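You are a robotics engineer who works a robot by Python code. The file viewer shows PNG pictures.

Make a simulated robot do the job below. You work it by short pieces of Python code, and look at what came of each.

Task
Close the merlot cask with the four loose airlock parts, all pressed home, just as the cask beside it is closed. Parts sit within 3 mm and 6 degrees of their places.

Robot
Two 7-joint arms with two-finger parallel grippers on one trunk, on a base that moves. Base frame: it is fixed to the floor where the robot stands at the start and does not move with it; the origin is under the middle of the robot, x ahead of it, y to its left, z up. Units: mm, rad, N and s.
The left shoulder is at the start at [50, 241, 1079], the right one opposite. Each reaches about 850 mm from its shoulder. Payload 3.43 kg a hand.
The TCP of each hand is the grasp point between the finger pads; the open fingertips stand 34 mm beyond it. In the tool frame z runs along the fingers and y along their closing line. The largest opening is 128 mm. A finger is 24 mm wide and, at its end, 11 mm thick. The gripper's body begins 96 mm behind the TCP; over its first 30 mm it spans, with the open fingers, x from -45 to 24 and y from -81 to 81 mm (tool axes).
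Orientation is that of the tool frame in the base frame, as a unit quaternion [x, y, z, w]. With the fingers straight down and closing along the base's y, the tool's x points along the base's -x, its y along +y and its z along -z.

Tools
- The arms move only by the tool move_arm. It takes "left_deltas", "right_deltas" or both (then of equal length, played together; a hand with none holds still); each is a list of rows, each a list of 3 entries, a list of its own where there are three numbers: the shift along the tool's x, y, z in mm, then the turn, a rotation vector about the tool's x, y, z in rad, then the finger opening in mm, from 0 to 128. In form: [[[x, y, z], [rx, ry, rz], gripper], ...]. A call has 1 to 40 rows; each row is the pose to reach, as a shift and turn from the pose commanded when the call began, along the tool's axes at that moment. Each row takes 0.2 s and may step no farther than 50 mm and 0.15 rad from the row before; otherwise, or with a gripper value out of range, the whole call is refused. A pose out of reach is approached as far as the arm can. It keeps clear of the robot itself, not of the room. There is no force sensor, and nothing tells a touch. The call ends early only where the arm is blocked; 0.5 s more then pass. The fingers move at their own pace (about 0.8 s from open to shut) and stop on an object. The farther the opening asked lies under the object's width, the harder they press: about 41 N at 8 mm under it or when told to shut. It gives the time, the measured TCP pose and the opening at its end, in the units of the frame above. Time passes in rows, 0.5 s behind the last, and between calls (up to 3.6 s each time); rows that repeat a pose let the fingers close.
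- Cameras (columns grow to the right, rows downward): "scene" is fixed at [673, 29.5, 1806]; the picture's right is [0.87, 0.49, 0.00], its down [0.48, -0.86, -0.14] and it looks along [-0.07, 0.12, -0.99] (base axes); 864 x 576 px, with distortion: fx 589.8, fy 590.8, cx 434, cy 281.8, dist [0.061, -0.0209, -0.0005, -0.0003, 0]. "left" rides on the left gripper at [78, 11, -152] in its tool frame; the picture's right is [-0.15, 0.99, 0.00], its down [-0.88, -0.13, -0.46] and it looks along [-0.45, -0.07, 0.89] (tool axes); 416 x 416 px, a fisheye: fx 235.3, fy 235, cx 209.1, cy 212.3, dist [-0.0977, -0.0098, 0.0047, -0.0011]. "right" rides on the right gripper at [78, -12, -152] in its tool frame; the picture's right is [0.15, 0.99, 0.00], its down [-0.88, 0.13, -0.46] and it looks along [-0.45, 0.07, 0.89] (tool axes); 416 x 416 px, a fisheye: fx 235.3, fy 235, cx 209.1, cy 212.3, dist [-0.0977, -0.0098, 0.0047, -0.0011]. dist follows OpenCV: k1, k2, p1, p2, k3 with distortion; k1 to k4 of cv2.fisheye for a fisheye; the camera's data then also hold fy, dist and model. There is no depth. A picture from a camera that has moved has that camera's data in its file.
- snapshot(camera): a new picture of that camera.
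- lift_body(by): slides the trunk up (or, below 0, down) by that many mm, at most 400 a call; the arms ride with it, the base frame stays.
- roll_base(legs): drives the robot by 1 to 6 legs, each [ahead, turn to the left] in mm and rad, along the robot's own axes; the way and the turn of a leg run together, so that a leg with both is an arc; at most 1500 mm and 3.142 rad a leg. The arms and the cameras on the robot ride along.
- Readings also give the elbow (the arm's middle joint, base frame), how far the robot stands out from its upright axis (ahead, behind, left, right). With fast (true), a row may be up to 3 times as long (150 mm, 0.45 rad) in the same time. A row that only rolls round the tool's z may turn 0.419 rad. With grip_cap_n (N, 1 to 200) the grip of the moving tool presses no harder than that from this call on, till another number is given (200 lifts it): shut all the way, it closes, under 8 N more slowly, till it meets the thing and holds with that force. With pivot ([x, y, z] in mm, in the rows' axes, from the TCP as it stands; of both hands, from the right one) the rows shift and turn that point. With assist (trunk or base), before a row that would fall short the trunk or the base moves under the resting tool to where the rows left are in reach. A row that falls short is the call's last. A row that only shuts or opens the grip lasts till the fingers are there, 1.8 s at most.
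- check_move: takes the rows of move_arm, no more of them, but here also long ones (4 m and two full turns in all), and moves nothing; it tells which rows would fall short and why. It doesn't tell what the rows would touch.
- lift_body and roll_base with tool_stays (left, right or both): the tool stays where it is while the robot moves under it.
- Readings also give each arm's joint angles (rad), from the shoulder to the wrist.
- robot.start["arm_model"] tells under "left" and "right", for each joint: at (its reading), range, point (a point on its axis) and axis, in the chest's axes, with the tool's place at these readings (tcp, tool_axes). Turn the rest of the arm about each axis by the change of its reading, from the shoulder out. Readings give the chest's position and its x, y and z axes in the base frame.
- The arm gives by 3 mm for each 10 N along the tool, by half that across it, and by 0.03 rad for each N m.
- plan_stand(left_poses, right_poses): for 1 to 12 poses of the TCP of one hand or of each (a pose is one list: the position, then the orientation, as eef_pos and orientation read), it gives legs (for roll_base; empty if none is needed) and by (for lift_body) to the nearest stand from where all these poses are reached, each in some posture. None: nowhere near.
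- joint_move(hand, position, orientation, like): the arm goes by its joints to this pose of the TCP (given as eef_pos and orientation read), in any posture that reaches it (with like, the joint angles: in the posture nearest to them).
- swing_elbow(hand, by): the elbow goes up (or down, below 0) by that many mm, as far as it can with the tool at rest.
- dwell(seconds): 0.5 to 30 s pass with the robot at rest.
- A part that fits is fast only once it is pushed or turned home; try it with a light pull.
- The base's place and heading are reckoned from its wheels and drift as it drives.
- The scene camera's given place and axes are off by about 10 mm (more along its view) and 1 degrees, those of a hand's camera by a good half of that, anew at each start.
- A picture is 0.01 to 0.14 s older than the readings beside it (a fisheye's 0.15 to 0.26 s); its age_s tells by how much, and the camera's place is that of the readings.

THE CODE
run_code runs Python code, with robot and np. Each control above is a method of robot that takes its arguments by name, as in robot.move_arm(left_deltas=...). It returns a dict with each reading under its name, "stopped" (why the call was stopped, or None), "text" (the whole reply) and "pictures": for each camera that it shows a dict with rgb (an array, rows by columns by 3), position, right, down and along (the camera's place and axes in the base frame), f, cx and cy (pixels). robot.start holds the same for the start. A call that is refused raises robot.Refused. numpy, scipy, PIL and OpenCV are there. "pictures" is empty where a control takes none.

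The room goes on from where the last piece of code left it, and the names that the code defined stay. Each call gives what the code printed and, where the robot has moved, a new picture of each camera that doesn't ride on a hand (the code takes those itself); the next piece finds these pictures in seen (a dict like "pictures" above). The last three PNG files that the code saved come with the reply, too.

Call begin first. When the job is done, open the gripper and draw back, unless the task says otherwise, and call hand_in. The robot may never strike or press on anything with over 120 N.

Request:
begin()

```text
The code runs in /workdir/runs/start0.
time: 0.0
left_eef_pos: [312.0, 202.7, 1195.5]
left_orientation: [-0.001, 1.0, -0.001, 0.0]
left_gripper_width: 127.9
left_joint angles: [2.615, 0.721, -1.726, 1.662, -0.703, 2.011, -2.061]
left_elbow: [173.5, 431.0, 1292.7]
right_eef_pos: [452.1, -187.2, 999.7]
right_orientation: [0.001, 1.0, 0.0, 0.0]
right_gripper_width: 128.1
right_joint angles: [1.73, 0.677, -1.279, 1.688, -1.391, 1.941, -2.079]
right_elbow: [299.1, -416.9, 1123.5]
trunk travel left (down, up): [-250.0, 151.0]
robot x, y, heading: [5.4, 0.9, -0.009]
stands out: [499.0, 280.0, 497.0, 489.0]
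chest position: [0.1, -0.2, 1079.5]
chest axes: [[1.0, 0.0, 0.0], [0.0, 1.0, 0.0], [0.0, 0.0, 1.0]]
at 0 s; pictures: scene
```

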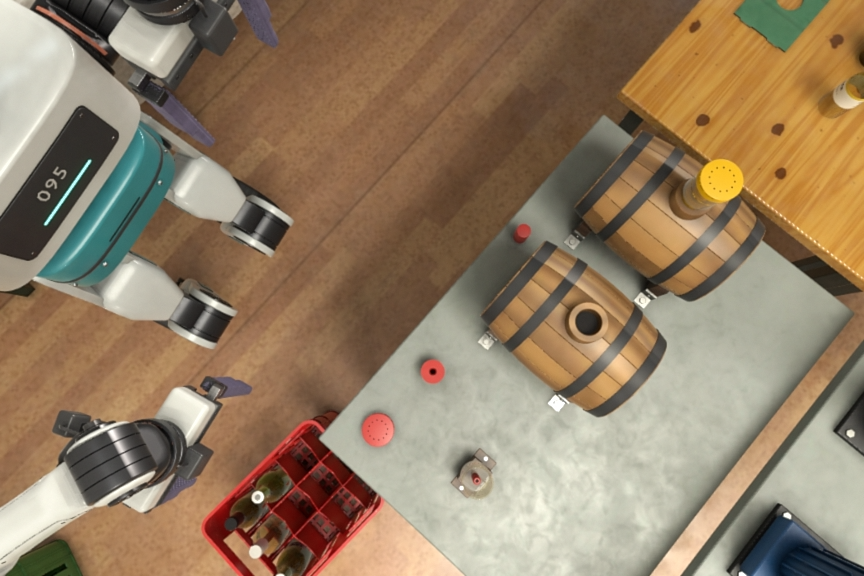

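```python
import numpy as np, cv2
from PIL import Image
print({k:v for k,v in robot.start.items() if k not in ('pictures',)})
p=robot.start['pictures']['scene']
print({k:v for k,v in p.items() if k!='rgb'})
im=Image.fromarray(p['rgb']).crop((330,100,800,560)).resize((1410,1380),Image.LANCZOS); im.save('s.png')
for c in ('left','right'):
    r=robot.snapshot(camera=c)
    print(r['text'])
    q=r['pictures'][c]
    print({k:v for k,v in q.items() if k!='rgb'})
    Image.fromarray(q['rgb']).resize((832,832),Image.LANCZOS).save(c+'.png')
```

```text
{'stopped': None, 'text': 'time: 0.0\nleft_eef_pos: [312.0, 202.7, 1195.5]\nleft_orientation: [-0.001, 1.0, -0.001, 0.0]\nleft_gripper_width: 127.9\nleft_joint angles: [2.615, 0.721, -1.726, 1.662, -0.703, 2.011, -2.061]\nleft_elbow: [173.5, 431.0, 1292.7]\nright_eef_pos: [452.1, -187.2, 999.7]\nright_orientation: [0.001, 1.0, 0.0, 0.0]\nright_gripper_width: 128.1\nright_joint angles: [1.73, 0.677, -1.279, 1.688, -1.391, 1.941, -2.079]\nright_elbow: [299.1, -416.9, 1123.5]\ntrunk travel left (down, up): [-250.0, 151.0]\nrobot x, y, heading: [5.4, 0.9, -0.009]\nstands out: [499.0, 280.0, 497.0, 489.0]\nchest position: [0.1, -0.2, 1079.5]\nchest axes: [[1.0, 0.0, 0.0], [0.0, 1.0, 0.0], [0.0, 0.0, 1.0]]', 'time': 0.0, 'left_eef_pos': [312.0, 202.7, 1195.5], 'left_orientation': [-0.001, 1.0, -0.001, 0.0], 'left_gripper_width': 127.9, 'left_joint angles': [2.615, 0.721, -1.726, 1.662, -0.703, 2.011, -2.061], 'left_elbow': [173.5, 431.0, 1292.7], 'right_eef_pos': [452.1, -187.2, 999.7], 'right_orientation': [0.001, 1.0, 0.0, 0.0], 'right_gripper_width': 128.1, 'right_joint angles': [1.73, 0.677, -1.279, 1.688, -1.391, 1.941, -2.079], 'right_elbow': [299.1, -416.9, 1123.5], 'trunk travel left (down, up)': [-250.0, 151.0], 'robot x, y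, heading': [5.4, 0.9, -0.009], 'stands out': [499.0, 280.0, 497.0, 489.0], 'chest position': [0.1, -0.2, 1079.5], 'chest axes': [[1.0, 0.0, 0.0], [0.0, 1.0, 0.0], [0.0, 0.0, 1.0]], 'arm_model': {'left': {'at': [2.6152, 0.72134, -1.72683, 1.66138, -0.70267, 2.00992, -2.06088], 'range': [[-1.15192, 2.96706], [-0.40143, 2.56563], [-2.56563, 2.56563], [0.03491, 2.51327], [-2.86234, 2.86234], [-2.00713, 2.00713], [-3.00197, 3.00197]], 'point': [[50.0, 176.8, 0.0], [50.0, 241.2, 0.0], [85.1, 302.6, 60.4], [176.2, 431.0, 211.0], [225.4, 366.2, 265.7], [312.3, 203.3, 352.4], [312.3, 203.3, 297.4]], 'axis': [[0.0, -1.0, 0.0], [-0.8647, 0.0, 0.5024], [-0.3772, -0.6604, -0.6493], [0.8026, 0.1166, -0.5849], [-0.426, 0.7985, -0.4254], [0.8823, 0.4707, -0.0001], [0.0, 0.0002, 1.0]], 'slides': [False, False, False, False, False, False, False], 'tcp': [312.3, 203.3, 116.4], 'tool_axes': [[-1.0, 0.0, 0.0], [0.0, 1.0, -0.0002], [0.0, -0.0002, -1.0]]}, 'right': {'at': [1.72892, 0.67754, -1.27985, 1.68808, -1.39155, 1.94011, -2.07921], 'range': [[-1.15192, 2.96706], [-0.40143, 2.56563], [-2.56563, 2.56563], [0.03491, 2.51327], [-2.86234, 2.86234], [-2.00713, 2.00713], [-3.00197, 3.00197]], 'point': [[50.0, -176.7, 0.0], [50.0, -241.1, 0.0], [121.6, -299.4, 11.4], [299.5, -420.5, 45.6], [359.6, -353.1, 83.6], [452.3, -186.9, 157.2], [452.3, -186.9, 102.2]], 'axis': [[0.0, -1.0, 0.0], [0.1575, 0.0, -0.9875], [0.7694, -0.6268, 0.1228], [-0.3285, -0.2235, 0.9177], [0.4541, 0.8146, 0.3609], [-0.8735, 0.4868, 0.0002], [-0.0002, 0.0002, -1.0]], 'slides': [False, False, False, False, False, False, False], 'tcp': [452.2, -186.8, -78.8], 'tool_axes': [[-1.0, 0.0001, 0.0002], [0.0001, 1.0, 0.0002], [-0.0002, 0.0002, -1.0]]}}}
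{'position': array([ 673. ,   29.5, 1806. ]), 'right': array([0.8725, 0.4887, 0.    ]), 'down': array([ 0.4839, -0.8639, -0.1396]), 'along': array([-0.0682,  0.1218, -0.9902]), 'f': 589.8, 'cx': 434.0, 'cy': 281.8, 'fy': 590.8, 'dist': array([ 0.061 , -0.0209, -0.0005, -0.0003,  0.    ]), 'model': 'radial', 'age_s': 0.123}
taken
{'position': array([ 234.2,  216.8, 1348.9]), 'right': array([ 0.1463,  0.9892, -0.0016]), 'down': array([ 0.8809, -0.1295,  0.4552]), 'along': array([ 0.4501, -0.068 , -0.8904]), 'f': 235.3, 'cx': 209.1, 'cy': 212.3, 'fy': 235.0, 'dist': array([-0.0977, -0.0098,  0.0047, -0.0011]), 'model': 'fisheye', 'age_s': 0.191}
taken
{'position': array([ 373. , -199.1, 1151.2]), 'right': array([-0.1467,  0.9891,  0.0016]), 'down': array([0.8807, 0.1299, 0.4555]), 'along': array([ 0.4504,  0.0681, -0.8903]), 'f': 235.3, 'cx': 209.1, 'cy': 212.3, 'fy': 235.0, 'dist': array([-0.0977, -0.0098,  0.0047, -0.0011]), 'model': 'fisheye', 'age_s': 0.236}
at 0 s; pictures: s.png, left.png, right.png
```

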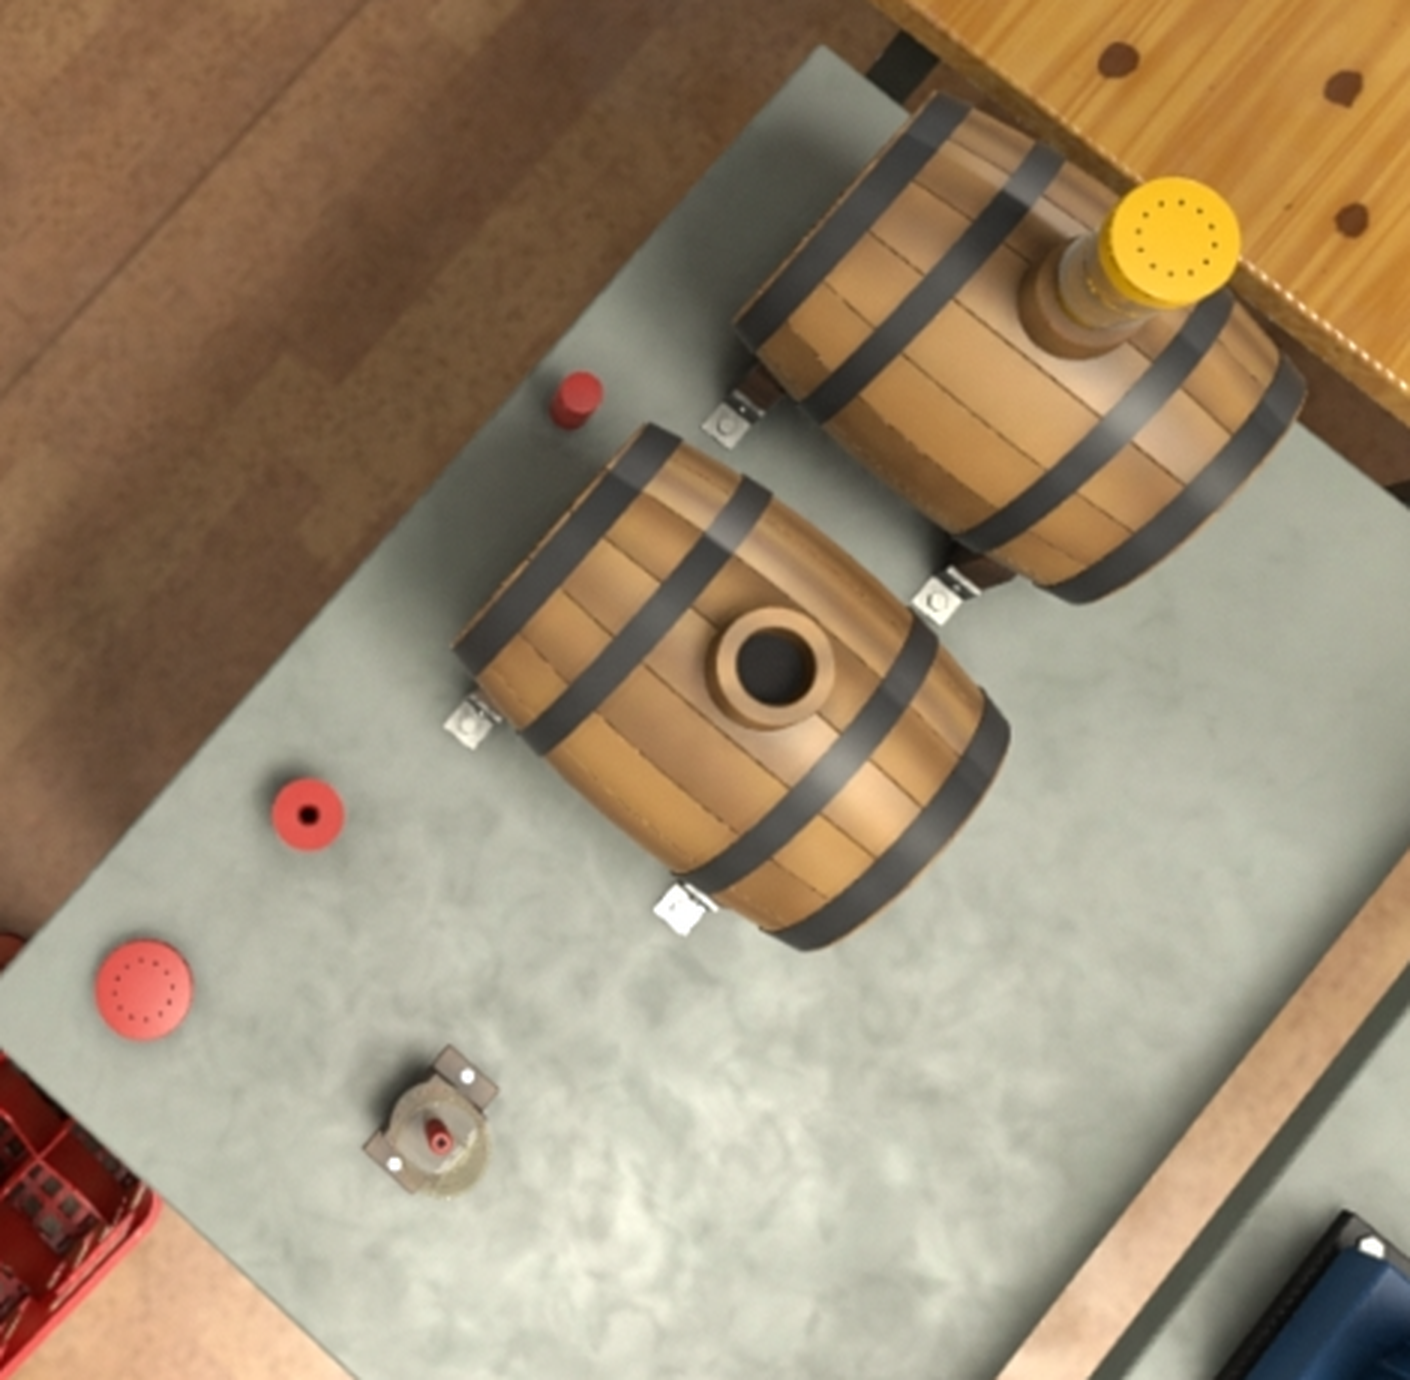

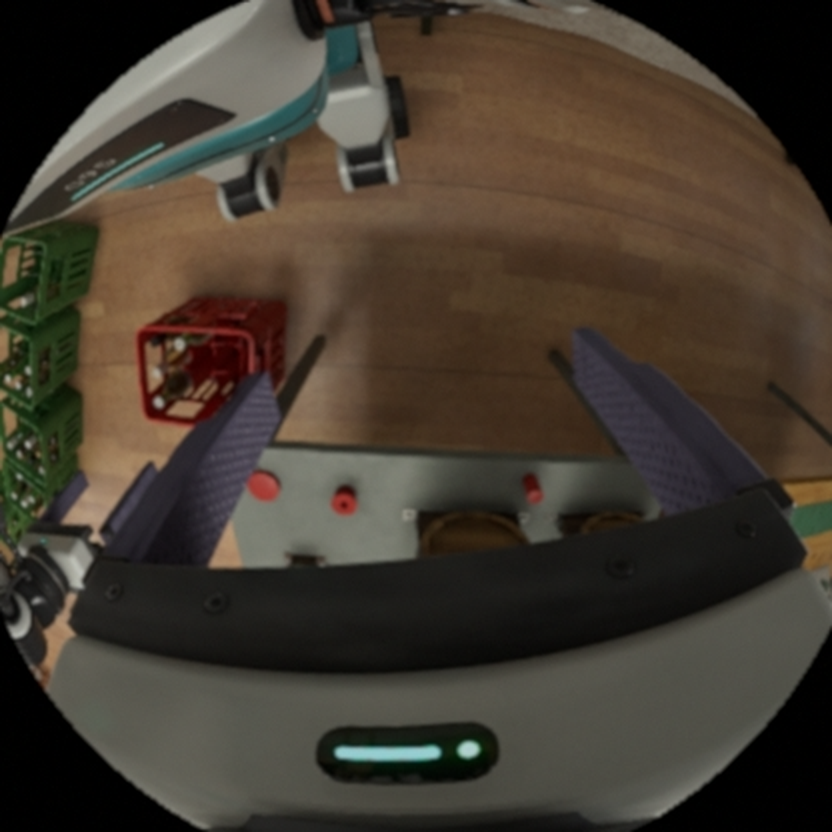

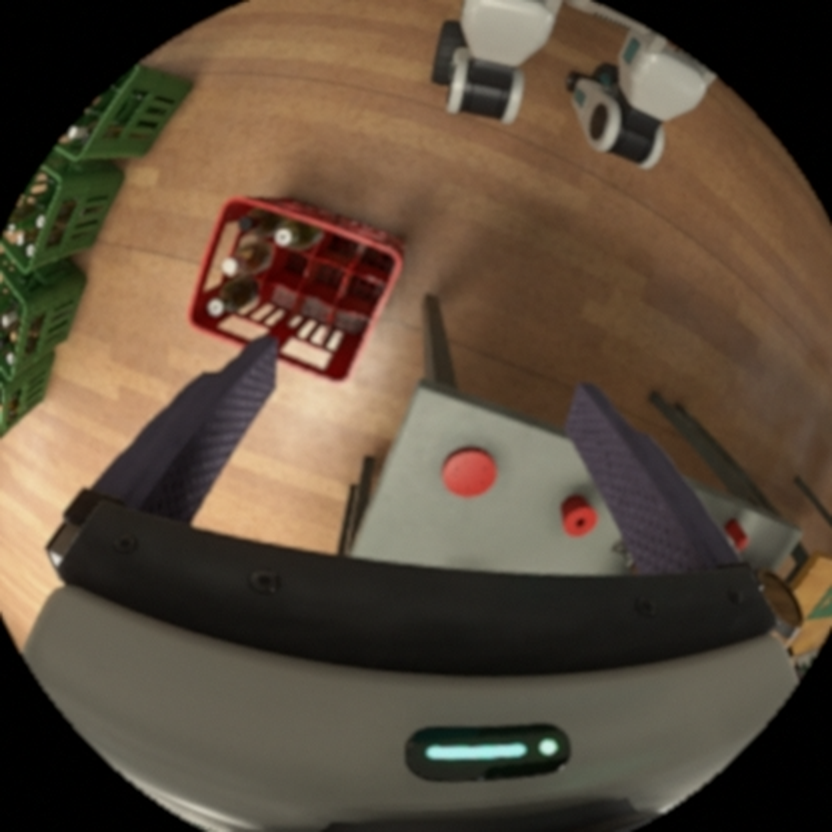

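```python
from scipy.spatial.transform import Rotation as Rot
np.set_printoptions(precision=1,suppress=True)
def camR(p): return np.stack([p['right'],p['down'],p['along']],1)
def K(p): return np.array([[p['f'],0,p['cx']],[0,p['fy'],p['cy']],[0,0,1.]])
def ray(p,u,v):
    pt=np.array([[[u,v]]],float)
    if p['model']=='fisheye':
        x=(u-p['cx'])/p['f']; y=(v-p['cy'])/p['fy']; td=np.hypot(x,y); th=td; k=p['dist']
        for i in range(30):
            f=th*(1+k[0]*th**2+k[1]*th**4+k[2]*th**6+k[3]*th**8)-td
            df=1+3*k[0]*th**2+5*k[1]*th**4+7*k[2]*th**6+9*k[3]*th**8
            th-=f/df
        d=np.array([np.sin(th)*x/max(td,1e-9),np.sin(th)*y/max(td,1e-9),np.cos(th)])
    else:
        n=cv2.undistortPoints(pt,K(p),np.array(p['dist']))[0,0]; d=np.array([n[0],n[1],1.])
    d=camR(p)@d
    return np.array(p['position'],float),d/np.linalg.norm(d)
def proj(p,X):
    X=np.atleast_2d(np.array(X,float)); c=(X-p['position'])@np.linalg.inv(camR(p)).T
    if p['model']=='fisheye':
        r=np.hypot(c[:,0],c[:,1]); th=np.arctan2(r,c[:,2]); k=p['dist']
        td=th*(1+k[0]*th**2+k[1]*th**4+k[2]*th**6+k[3]*th**8)
        r=np.maximum(r,1e-9)
        return np.stack([p['f']*td*c[:,0]/r+p['cx'],p['fy']*td*c[:,1]/r+p['cy']],1)
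    return cv2.projectPoints(c,np.zeros(3),np.zeros(3),K(p),np.array(p['dist']))[0][:,0]
def onz(p,u,v,z):
    o,d=ray(p,u,v); return o+d*(z-o[2])/d[2]
def tri(obs):
    A=np.zeros((3,3)); b=np.zeros(3); rs=[]
    for p,u,v in obs:
        o,d=ray(p,u,v); M=np.eye(3)-np.outer(d,d); A+=M; b+=M@o; rs.append((o,M))
    X=np.linalg.solve(A,b)
    return X,np.array([np.linalg.norm(M@(X-o)) for o,M in rs])
S0=robot.start['pictures']['scene']
L0=robot.snapshot(camera='left')['pictures']['left']; R0=robot.snapshot(camera='right')['pictures']['right']
print('cap',tri([(S0,378,430),(L0,132,243),(R0,234.5,236)]))
print('bung',tri([(S0,433,371.5),(L0,172,252),(R0,290,261)]))
print('bell',tri([(S0,523.5,231),(L0,267,248),(R0,369,270)]))
print('corner',tri([(S0,320,438),(R0,210,192)]))
for nm,uv in dict(c1=(320,438),c2=(604,115),c3=(853,313),c4=(654,576),c5=(466,576)).items():
    print(nm,[onz(S0,*uv,z) for z in (700,750,800)])
```

```text
cap (array([ 637.4, -110.9,  720.9]), array([9. , 6.3, 8.2]))
bung (array([671.8,  28.1, 748.3]), array([10.4,  7.8,  8.4]))
bell (array([692.5, 329.5, 757.4]), array([11.2,  8. ,  5.9]))
corner (array([ 553.9, -176.6,  709.8]), array([7.2, 7.2]))
c1 [array([ 556., -185.,  700.]), array([ 561.3, -175.3,  750. ]), array([ 566.6, -165.6,  800. ])]
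c2 [array([726.1, 614.3, 700. ]), array([723.7, 587.9, 750. ]), array([721.3, 561.5, 800. ])]
c3 [array([1296.4,  490.9,  700. ]), array([1268.2,  470. ,  750. ]), array([1240. ,  449.2,  800. ])]
c4 [array([1182.7,  -97.5,  700. ]), array([1159.6,  -91.8,  750. ]), array([1136.6,  -86. ,  800. ])]
c5 [array([ 899.1, -259.5,  700. ]), array([ 888.9, -246.5,  750. ]), array([ 878.7, -233.4,  800. ])]
at 0 s; pictures: none, as the robot has not moved
```

```python
ST={'r':robot.start}
def upd(r):
    if 'left_eef_pos' in r: ST['r']=r
    return r
def pose(h):
    r=ST['r']; return np.array(r[h+'_eef_pos'],float),Rot.from_quat(r[h+'_orientation'])
GR={'left':128.,'right':128.}
def rows_to(h,pos=None,R=None,g=None,step=40,astep=0.12,hold=0,n=None):
    p0,R0_=pose(h)
    if pos is None: pos=p0
    if R is None: R=R0_
    if g is None: g=GR[h]
    d=R0_.inv().apply(np.array(pos,float)-p0); rv=(R0_.inv()*R).as_rotvec()
    if n is None: n=int(max(1,np.ceil(np.linalg.norm(d)/step),np.ceil(np.linalg.norm(rv)/astep)))
    rows=[[list(map(float,d*(i+1)/n)),list(map(float,rv*(i+1)/n)),float(g)] for i in range(n)]
    return rows+[rows[-1]]*hold
def show(h):
    r=ST['r']; p,R=pose(h); M=R.as_matrix()
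    print(h,'t',r['time'],'p',p,'z',np.round(M[:,2],3).tolist(),'y',np.round(M[:,1],3).tolist(),'w',r[h+'_gripper_width'],'q',r[h+'_joint angles'],'elb',r[h+'_elbow'],'chest',r['chest position'],'stop',r['stopped'])
def go(h,pos=None,R=None,g=None,step=40,astep=0.12,hold=0,quiet=False,**kw):
    rows=rows_to(h,pos,R,g,step,astep,hold)
    if g is not None: GR[h]=float(g)
    r=upd(robot.move_arm(**{h+'_deltas':rows},**kw))
    if not quiet: show(h)
    if r['stopped']: print('STOPPED',r['text'])
    return r
def chk(h,pos=None,R=None):
    r=robot.check_move(**{h+'_deltas':rows_to(h,pos,R)}); print(r['text']); return r
DOWN=Rot.from_quat([0,1,0,0])
def ori(yaw=0,pitch=0,roll=0):
    # yaw about base z, pitch: fingers swing from down toward ahead; roll about tool z (deg)
    return Rot.from_euler('z',yaw,degrees=True)*Rot.from_euler('y',-pitch,degrees=True)*DOWN*Rot.from_euler('z',roll,degrees=True)
PICS={}
def snap(c,name=None,scale=2,crop=None,save=True):
    p=robot.snapshot(camera=c)['pictures'][c]
    p=dict(p)
    if c!='scene':
        p['tp'],p['tR']=pose(c); p['w']=ST['r'][c+'_gripper_width']
    p['cam']=c
    if name: PICS[name]=p
    if save:
        im=Image.fromarray(p['rgb'])
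        if crop: im=im.crop(crop)
        im.resize((im.width*scale,im.height*scale),Image.LANCZOS).save((name or c)+'.png')
    return p
for z in (900,950,1000): print('hole',onz(S0,588,322,z))
for z in (1050,1100,1150): print('refcap',onz(S0,722,180,z))
for z in (780,830): print('body',onz(S0,476,480,z))
go('right',[320,-203,1190])
print(robot.plan_stand(right_poses=[[890,130,1180,0,1,0,0],[637,-111,740,0,1,0,0],[692,330,750,0,1,0,0],[830,-90,800,0,1,0,0]])['text'])
```

```text
hole [846.6 202.  900. ]
hole [837.  192.5 950. ]
hole [ 827.4  182.9 1000. ]
refcap [ 884.   423.5 1050. ]
refcap [ 870.   397.5 1100. ]
refcap [ 856.1  371.4 1150. ]
body [ 826.3 -100.8  780. ]
body [818.8 -94.4 830. ]
right t 1.7 p [ 320.4 -202.4 1191.6] z [0.004, 0.002, -1.0] y [-0.0, 1.0, 0.002] w 128.1 q [2.578, 0.717, -1.7, 1.651, -0.731, 2.011, -2.059] elb [184.1, -432.1, 1285.9] chest [-0.4, 0.4, 1078.4] stop None
legs: [[0.0, 0.464], [503.1, 0.0], [0.0, -0.464]]
by: 100.0
at 2 s; pictures: scene
```

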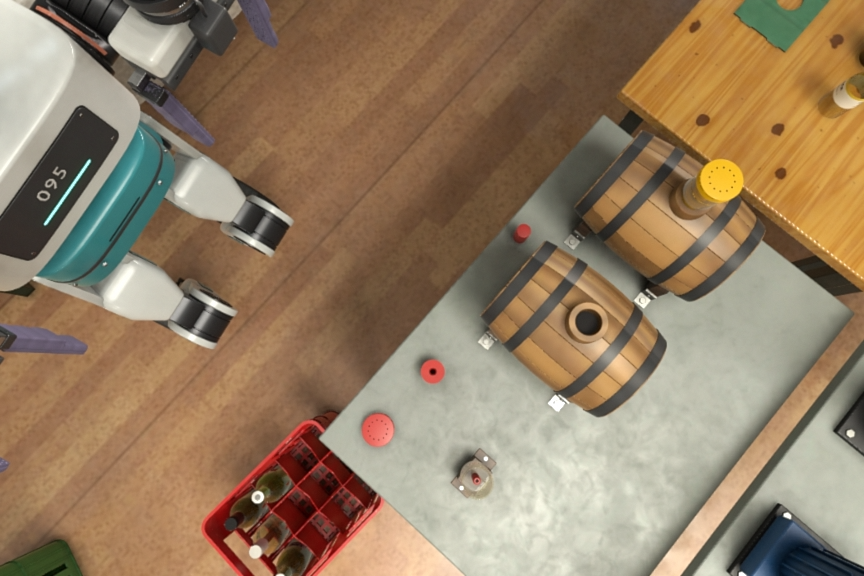

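```python
chk('left',[580,300,1080],ori(0,65))
go('left',[580,300,1080],ori(0,65))
p=snap('left','L1',3)
print(p['position'])
```

```text
every row is in reach
left t 4.2 p [ 577.8  301.  1079.6] z [0.908, -0.007, -0.42] y [0.007, 1.0, -0.0] w 127.9 q [2.21, 1.189, -1.955, 2.114, -2.258, 0.995, -1.97] elb [161.3, 520.0, 1153.2] chest [-0.6, -0.1, 1078.7] stop None
[ 407.5  314.  1075.4]
at 4 s; pictures: scene, L1.png
```

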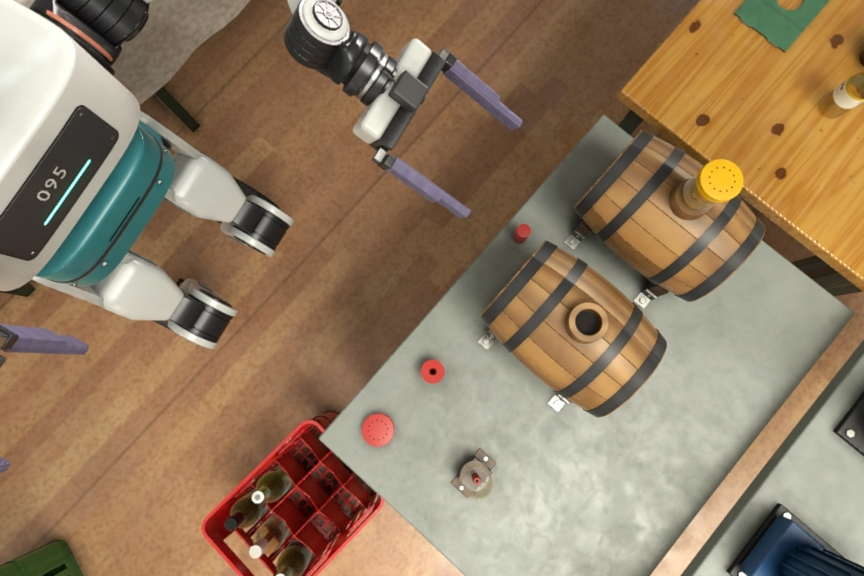

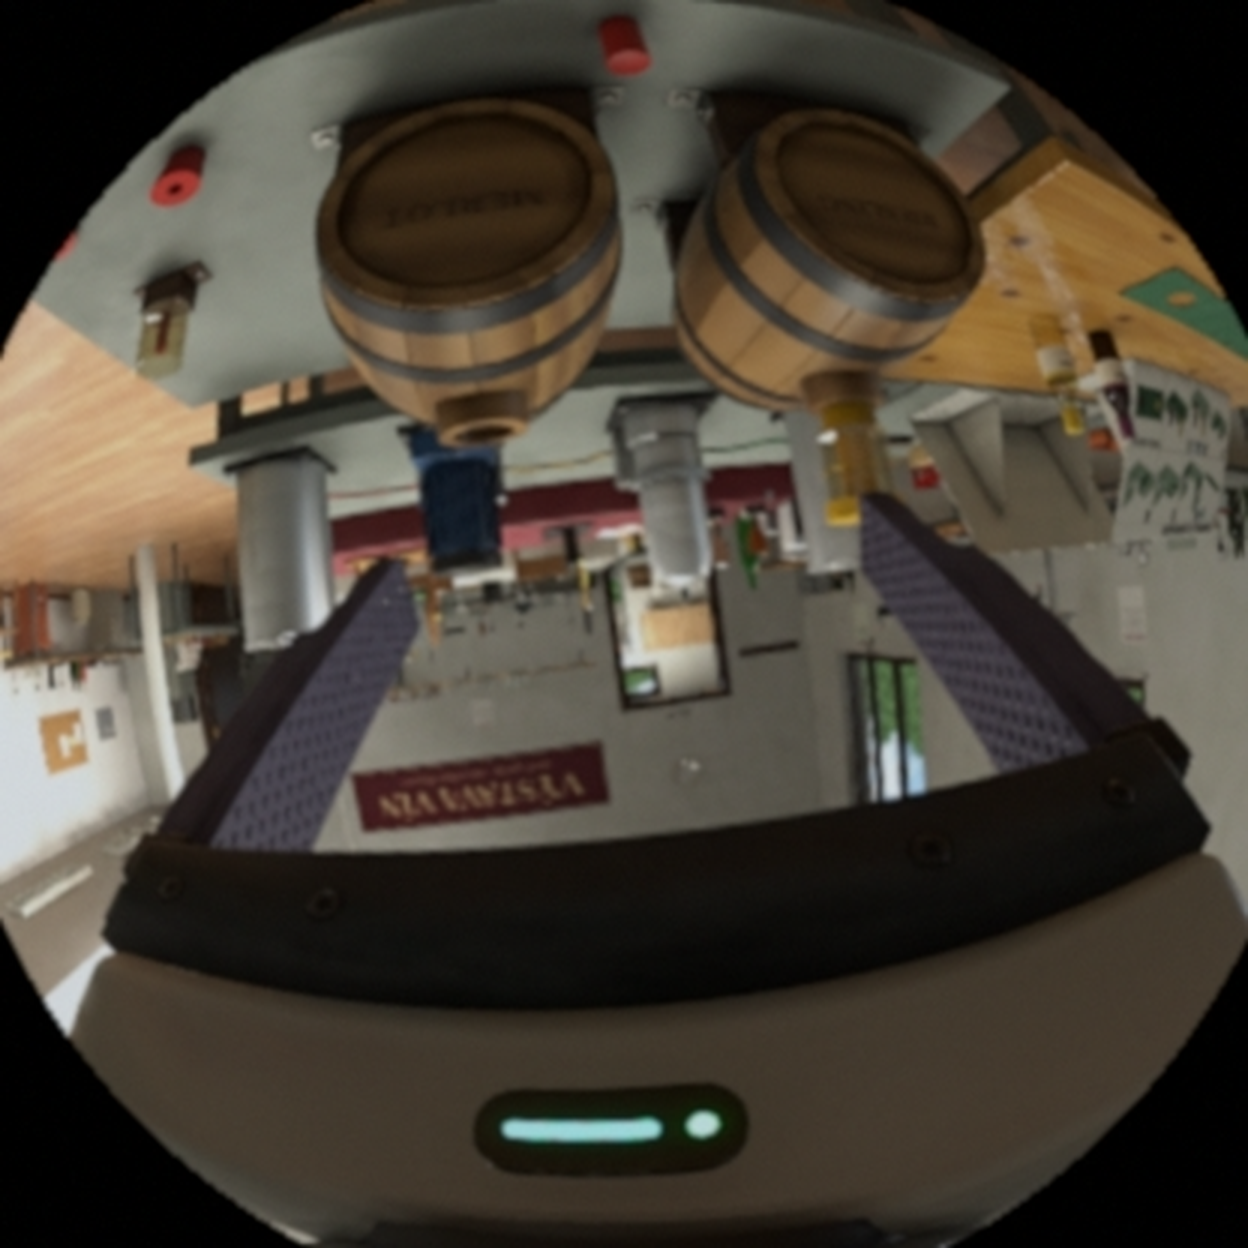

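```python
L1=PICS['L1']
print('hole',tri([(S0,588,322),(L1,484/3,435/3)]))
print('refcap',tri([(S0,722,180),(L1,857/3,522/3)]))
print('bung',tri([(S0,433,371.5),(L1,175/3,188/3)]))
print('bell',tri([(S0,523.5,231),(L1,630/3,60/3)]))
def plane_view(p,C,ex,ey,w,h,res=0.25,name=None,grid=10,gain=1.0,marks=None):
    # resample picture on plane through C with axes ex (right), ey (up); w,h in mm
    C=np.array(C,float); ex=np.array(ex,float); ey=np.array(ey,float)
    W=int(w/res); H=int(h/res)
    a=(np.arange(W)-W/2)*res; b=-(np.arange(H)-H/2)*res
    A,B=np.meshgrid(a,b); X=C+A.reshape(-1,1)*ex+B.reshape(-1,1)*ey
    uv=proj(p,X).reshape(H,W,2).astype(np.float32)
    im=cv2.remap(p['rgb'],uv[...,0],uv[...,1],cv2.INTER_CUBIC)
    im=np.clip(255*(im/255.)**(1/gain),0,255).astype(np.uint8)
    if grid:
        for t in np.arange(-int(w/2/grid)*grid,w/2,grid):
            x=int(round(W/2+t/res)); cv2.line(im,(x,0),(x,10),(0,255,255),1); cv2.line(im,(x,H-10),(x,H),(0,255,255),1); cv2.putText(im,'%d'%t,(x-10,22),0,0.35,(0,255,255),1)
        for t in np.arange(-int(h/2/grid)*grid,h/2,grid):
            y=int(round(H/2-t/res)); cv2.line(im,(0,y),(10,y),(0,255,255),1); cv2.line(im,(W-10,y),(W,y),(0,255,255),1); cv2.putText(im,'%d'%(t+(C[2] if abs(ey[2])>0.999 else 0)),(12,y+4),0,0.35,(0,255,255),1)
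        cv2.drawMarker(im,(W//2,H//2),(0,255,255),cv2.MARKER_CROSS,12,1)
    if marks is not None:
        n=np.cross(ex,ey); o=np.array(p['position'])
        for M in np.atleast_2d(marks):
            d=M-o; Q=o+d*((C-o)@n)/(d@n)-C
            cv2.circle(im,(int(round(W/2+Q@ex/res)),int(round(H/2-Q@ey/res))),1,(0,255,0),-1)
    if name: Image.fromarray(im).save(name+'.png')
    return im
def side_view(p,C,w=120,h=180,**kw):
    d=np.array(C,float)-p['position']; d[2]=0; d/=np.linalg.norm(d)
    return plane_view(p,C,[d[1],-d[0],0],[0,0,1],w,h,**kw)
def top_view(p,C,w=120,h=120,**kw):
    return plane_view(p,C,[1,0,0],[0,1,0],w,h,**kw)
def save(name,*ims):
    H=max(i.shape[0] for i in ims)
    Image.fromarray(np.hstack([np.pad(i,((0,H-i.shape[0]),(0,4),(0,0))) for i in ims])).save(name+'.png')
save('a',side_view(L1,[880,420,1000],gain=1.4),side_view(L1,[830,-100,780],gain=1.4))
```

```text
hole (array([840.4, 200.4, 945.4]), array([7.3, 7.3]))
refcap (array([ 888.7,  443.1, 1030. ]), array([8.3, 8.3]))
bung (array([678.4,  20.2, 730.5]), array([2., 2.]))
bell (array([699.4, 332.5, 740.7]), array([8.9, 8.9]))
at 4 s; pictures: a.png
```

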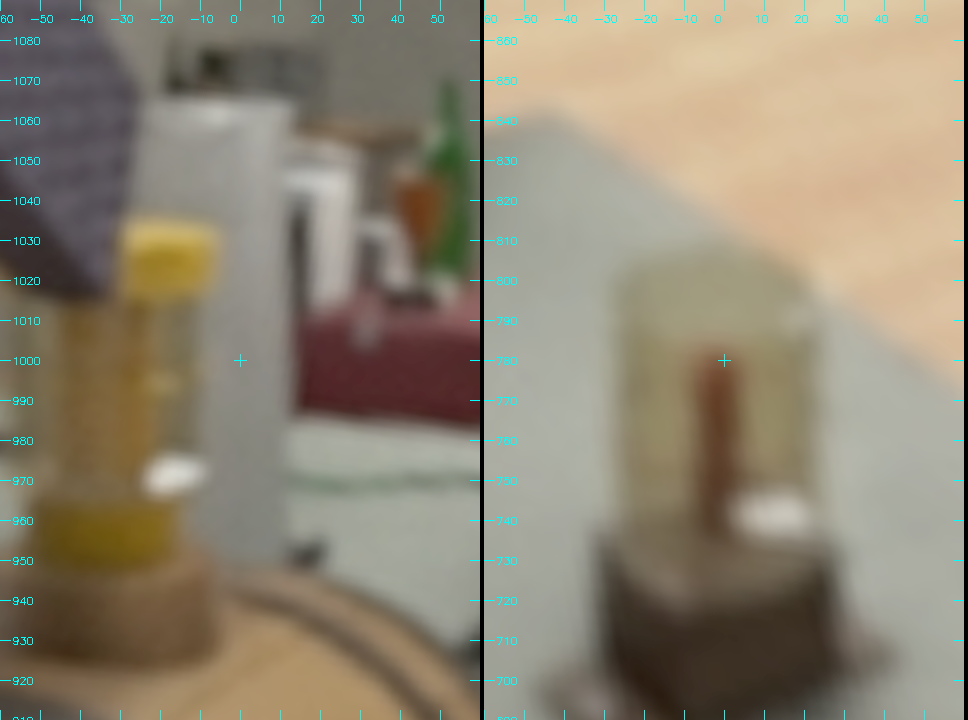

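```python
go('left',[320,210,1190],ori(0,0))
x,y,hd=ST['r']['robot x, y, heading']; print(x,y,hd)
tx,ty,th=364,300,-0.21
a=np.arctan2(ty-y,tx-x); d=np.hypot(tx-x,ty-y)
r=upd(robot.roll_base(legs=[[0,float(a-hd)],[float(d),0],[0,float(th-a)]])); print(r['text'])
```

```text
left t 6.6 p [ 324.   207.9 1191.5] z [-0.006, 0.002, -1.0] y [-0.002, 1.0, 0.002] w 127.9 q [2.597, 0.721, -1.744, 1.646, -0.728, 2.005, -2.087] elb [181.6, 432.8, 1287.7] chest [0.5, -0.9, 1079.3] stop None
5.4 0.9 -0.009
time: 13.8
left_eef_pos: [736.4, 439.8, 1190.1]
left_orientation: [0.096, 0.995, 0.001, -0.003]
left_gripper_width: 127.9
left_joint angles: [2.595, 0.721, -1.74, 1.646, -0.73, 2.007, -2.087]
left_elbow: [640.3, 686.2, 1289.6]
right_eef_pos: [653.0, 36.5, 1190.8]
right_orientation: [0.098, 0.995, 0.0, 0.0]
right_gripper_width: 128.1
right_joint angles: [2.571, 0.719, -1.698, 1.656, -0.733, 2.011, -2.056]
right_elbow: [475.4, -157.7, 1285.5]
trunk travel left (down, up): [-250.0, 151.0]
robot x, y, heading: [380.2, 300.3, -0.192]
stands out: [371.0, 280.0, 498.0, 496.0]
chest position: [378.6, 299.2, 1079.6]
chest axes: [[0.9806, -0.1961, 0.0], [0.1961, 0.9806, 0.0001], [0.0, -0.0001, 1.0]]
at 14 s; pictures: scene
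```

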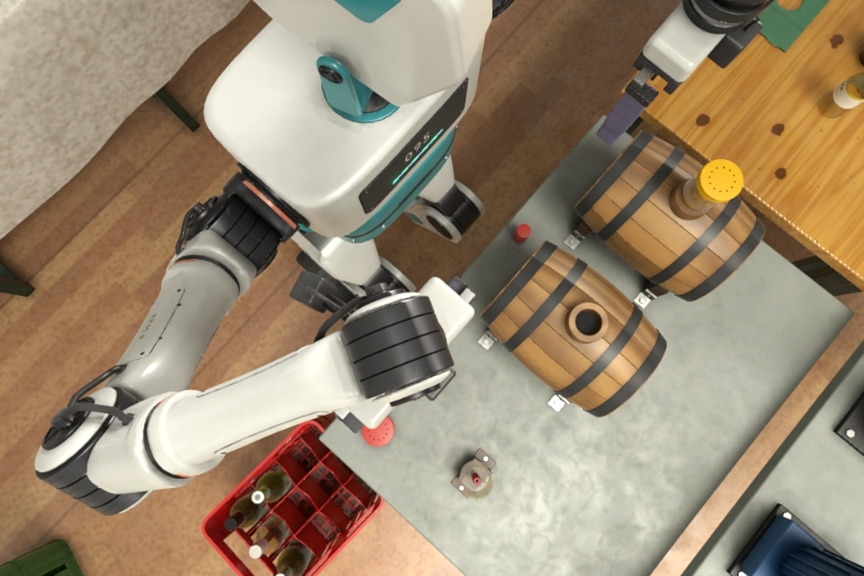

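```python
go('right',[830,190,1090],ori(-12,0)); snap('right','R1',2)
go('right',[800,30,1050],ori(-12,0)); snap('right','R2',2)
go('right',[740,-60,920],ori(-12,0)); snap('right','R3',2)
```

```text
right t 15.6 p [ 830.8  190.7 1089.9] z [-0.004, 0.0, -1.0] y [0.207, 0.978, -0.0] w 128.1 q [2.236, 0.127, -1.782, 1.169, -0.918, 1.733, -2.108] elb [614.5, -14.7, 1266.6] chest [378.4, 299.1, 1079.3] stop None
right t 17.0 p [ 800.4   27.9 1050.6] z [0.002, 0.004, -1.0] y [0.205, 0.979, 0.004] w 128.1 q [2.232, 0.6, -1.866, 1.525, -1.038, 1.693, -2.255] elb [562.5, -147.5, 1239.4] chest [378.6, 299.4, 1080.0] stop None
right t 18.4 p [739.1 -59.  918.7] z [0.0, 0.002, -1.0] y [0.215, 0.977, 0.002] w 128.1 q [2.152, 0.988, -2.047, 1.918, -1.272, 1.489, -2.283] elb [487.3, -220.9, 1172.4] chest [378.7, 299.7, 1078.7] stop None
at 18 s; pictures: scene, R1.png, R2.png, R3.png
```

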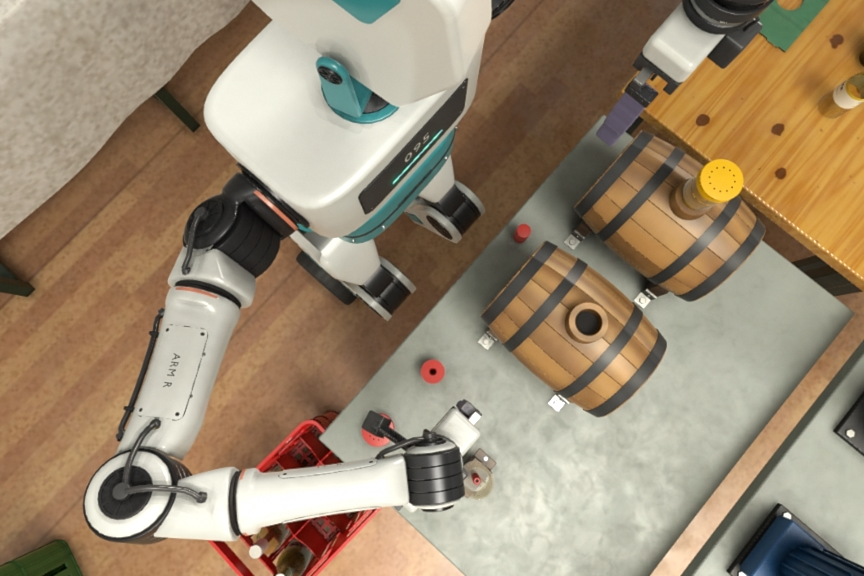

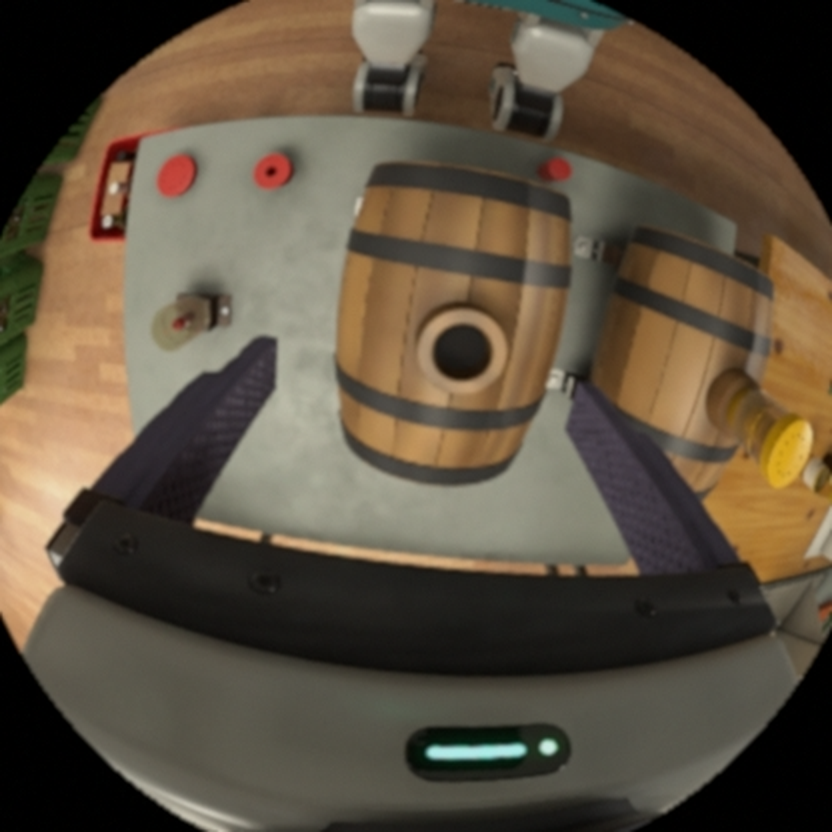

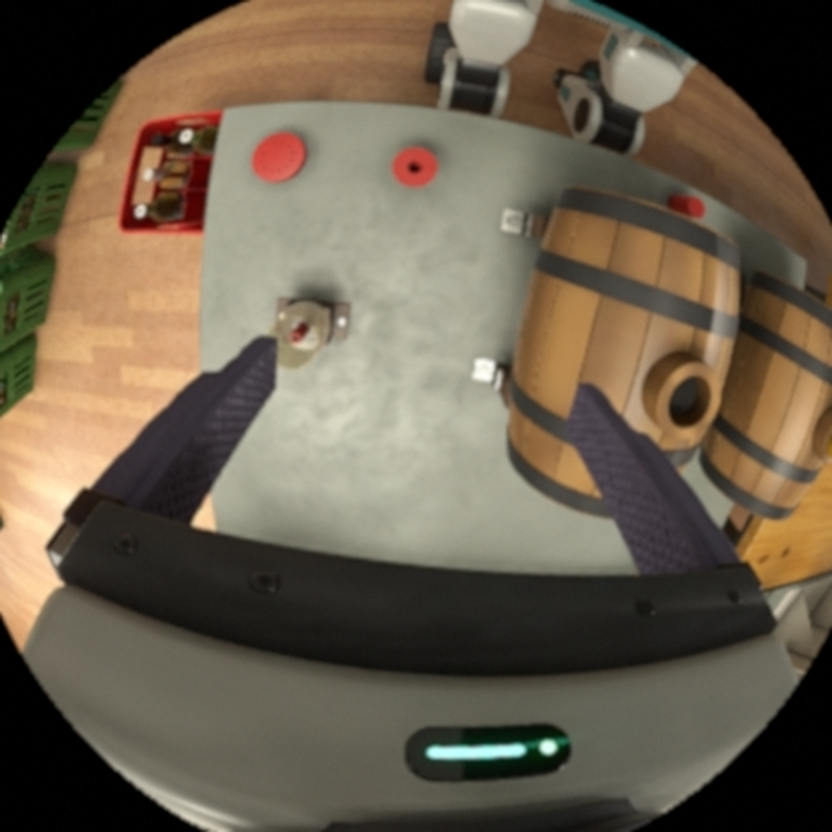

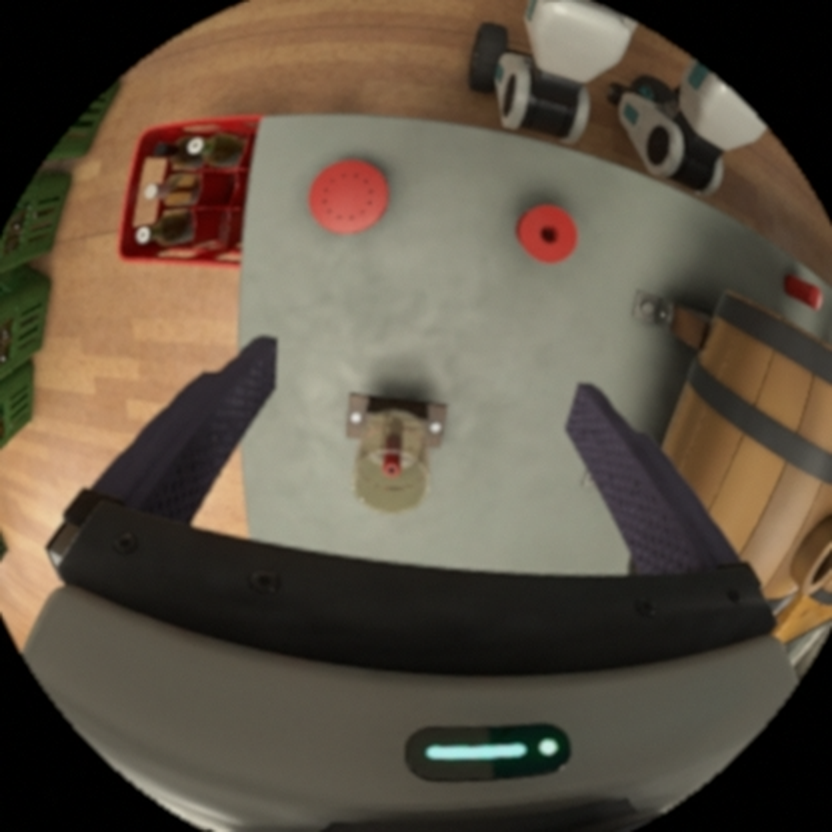

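```python
go('right',[700,-50,850],ori(50,0)); snap('right','R4',2,save=False)
go('right',[720,-50,850],ori(-75,0)); snap('right','R5',2,save=False)
go('right',[680,0,830],ori(-12,0)); snap('right','R6',2,save=False)
go('right',[650,-100,830],ori(-12,0)); snap('right','R7',2,save=False)
go('right',[830,-100,880],ori(-12,0)); snap('right','R8',2,save=False)
def big(n,s=2): return np.array(Image.fromarray(PICS[n]['rgb']).resize((416*s,416*s),Image.LANCZOS))
save('a',big('R4'),big('R5')); save('b',big('R6'),big('R7')); save('c',big('R8'))
```

```text
right t 20.6 p [706.7 -50.9 865.4] z [0.004, -0.005, -1.0] y [-0.588, 0.809, -0.006] w 128.1 q [1.686, 1.122, -1.628, 2.08, -1.511, 1.587, -3.009] elb [477.7, -243.5, 1091.3] chest [379.5, 298.3, 1079.3] stop None
right t 24.3 p [721.4 -48.5 849.2] z [-0.004, -0.002, -1.0] y [0.966, 0.258, -0.004] w 128.1 q [1.606, 1.08, -1.602, 2.026, -1.555, 1.567, -1.086] elb [489.1, -238.4, 1088.4] chest [378.7, 299.2, 1083.3] stop None
right t 28.9 p [680.   -2.4 829.5] z [-0.004, -0.002, -1.0] y [0.205, 0.979, -0.002] w 128.1 q [1.51, 1.065, -1.58, 2.225, -1.628, 1.543, -1.97] elb [487.9, -234.5, 1074.6] chest [378.7, 299.0, 1085.9] stop None
right t 30.0 p [ 654.  -101.3  831. ] z [0.005, 0.006, -1.0] y [0.205, 0.979, 0.006] w 128.1 q [1.494, 1.395, -1.546, 2.201, -1.609, 1.531, -2.327] elb [396.1, -258.4, 1078.3] chest [378.4, 298.2, 1083.9] stop None
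right t 31.5 p [827.1 -98.7 880.2] z [-0.002, 0.002, -1.0] y [0.205, 0.979, 0.002] w 128.1 q [1.58, 0.866, -1.492, 1.506, -1.571, 1.66, -2.492] elb [547.5, -206.9, 1092.1] chest [377.7, 298.5, 1087.0] stop None
at 31 s; pictures: scene, a.png, b.png, c.png
```

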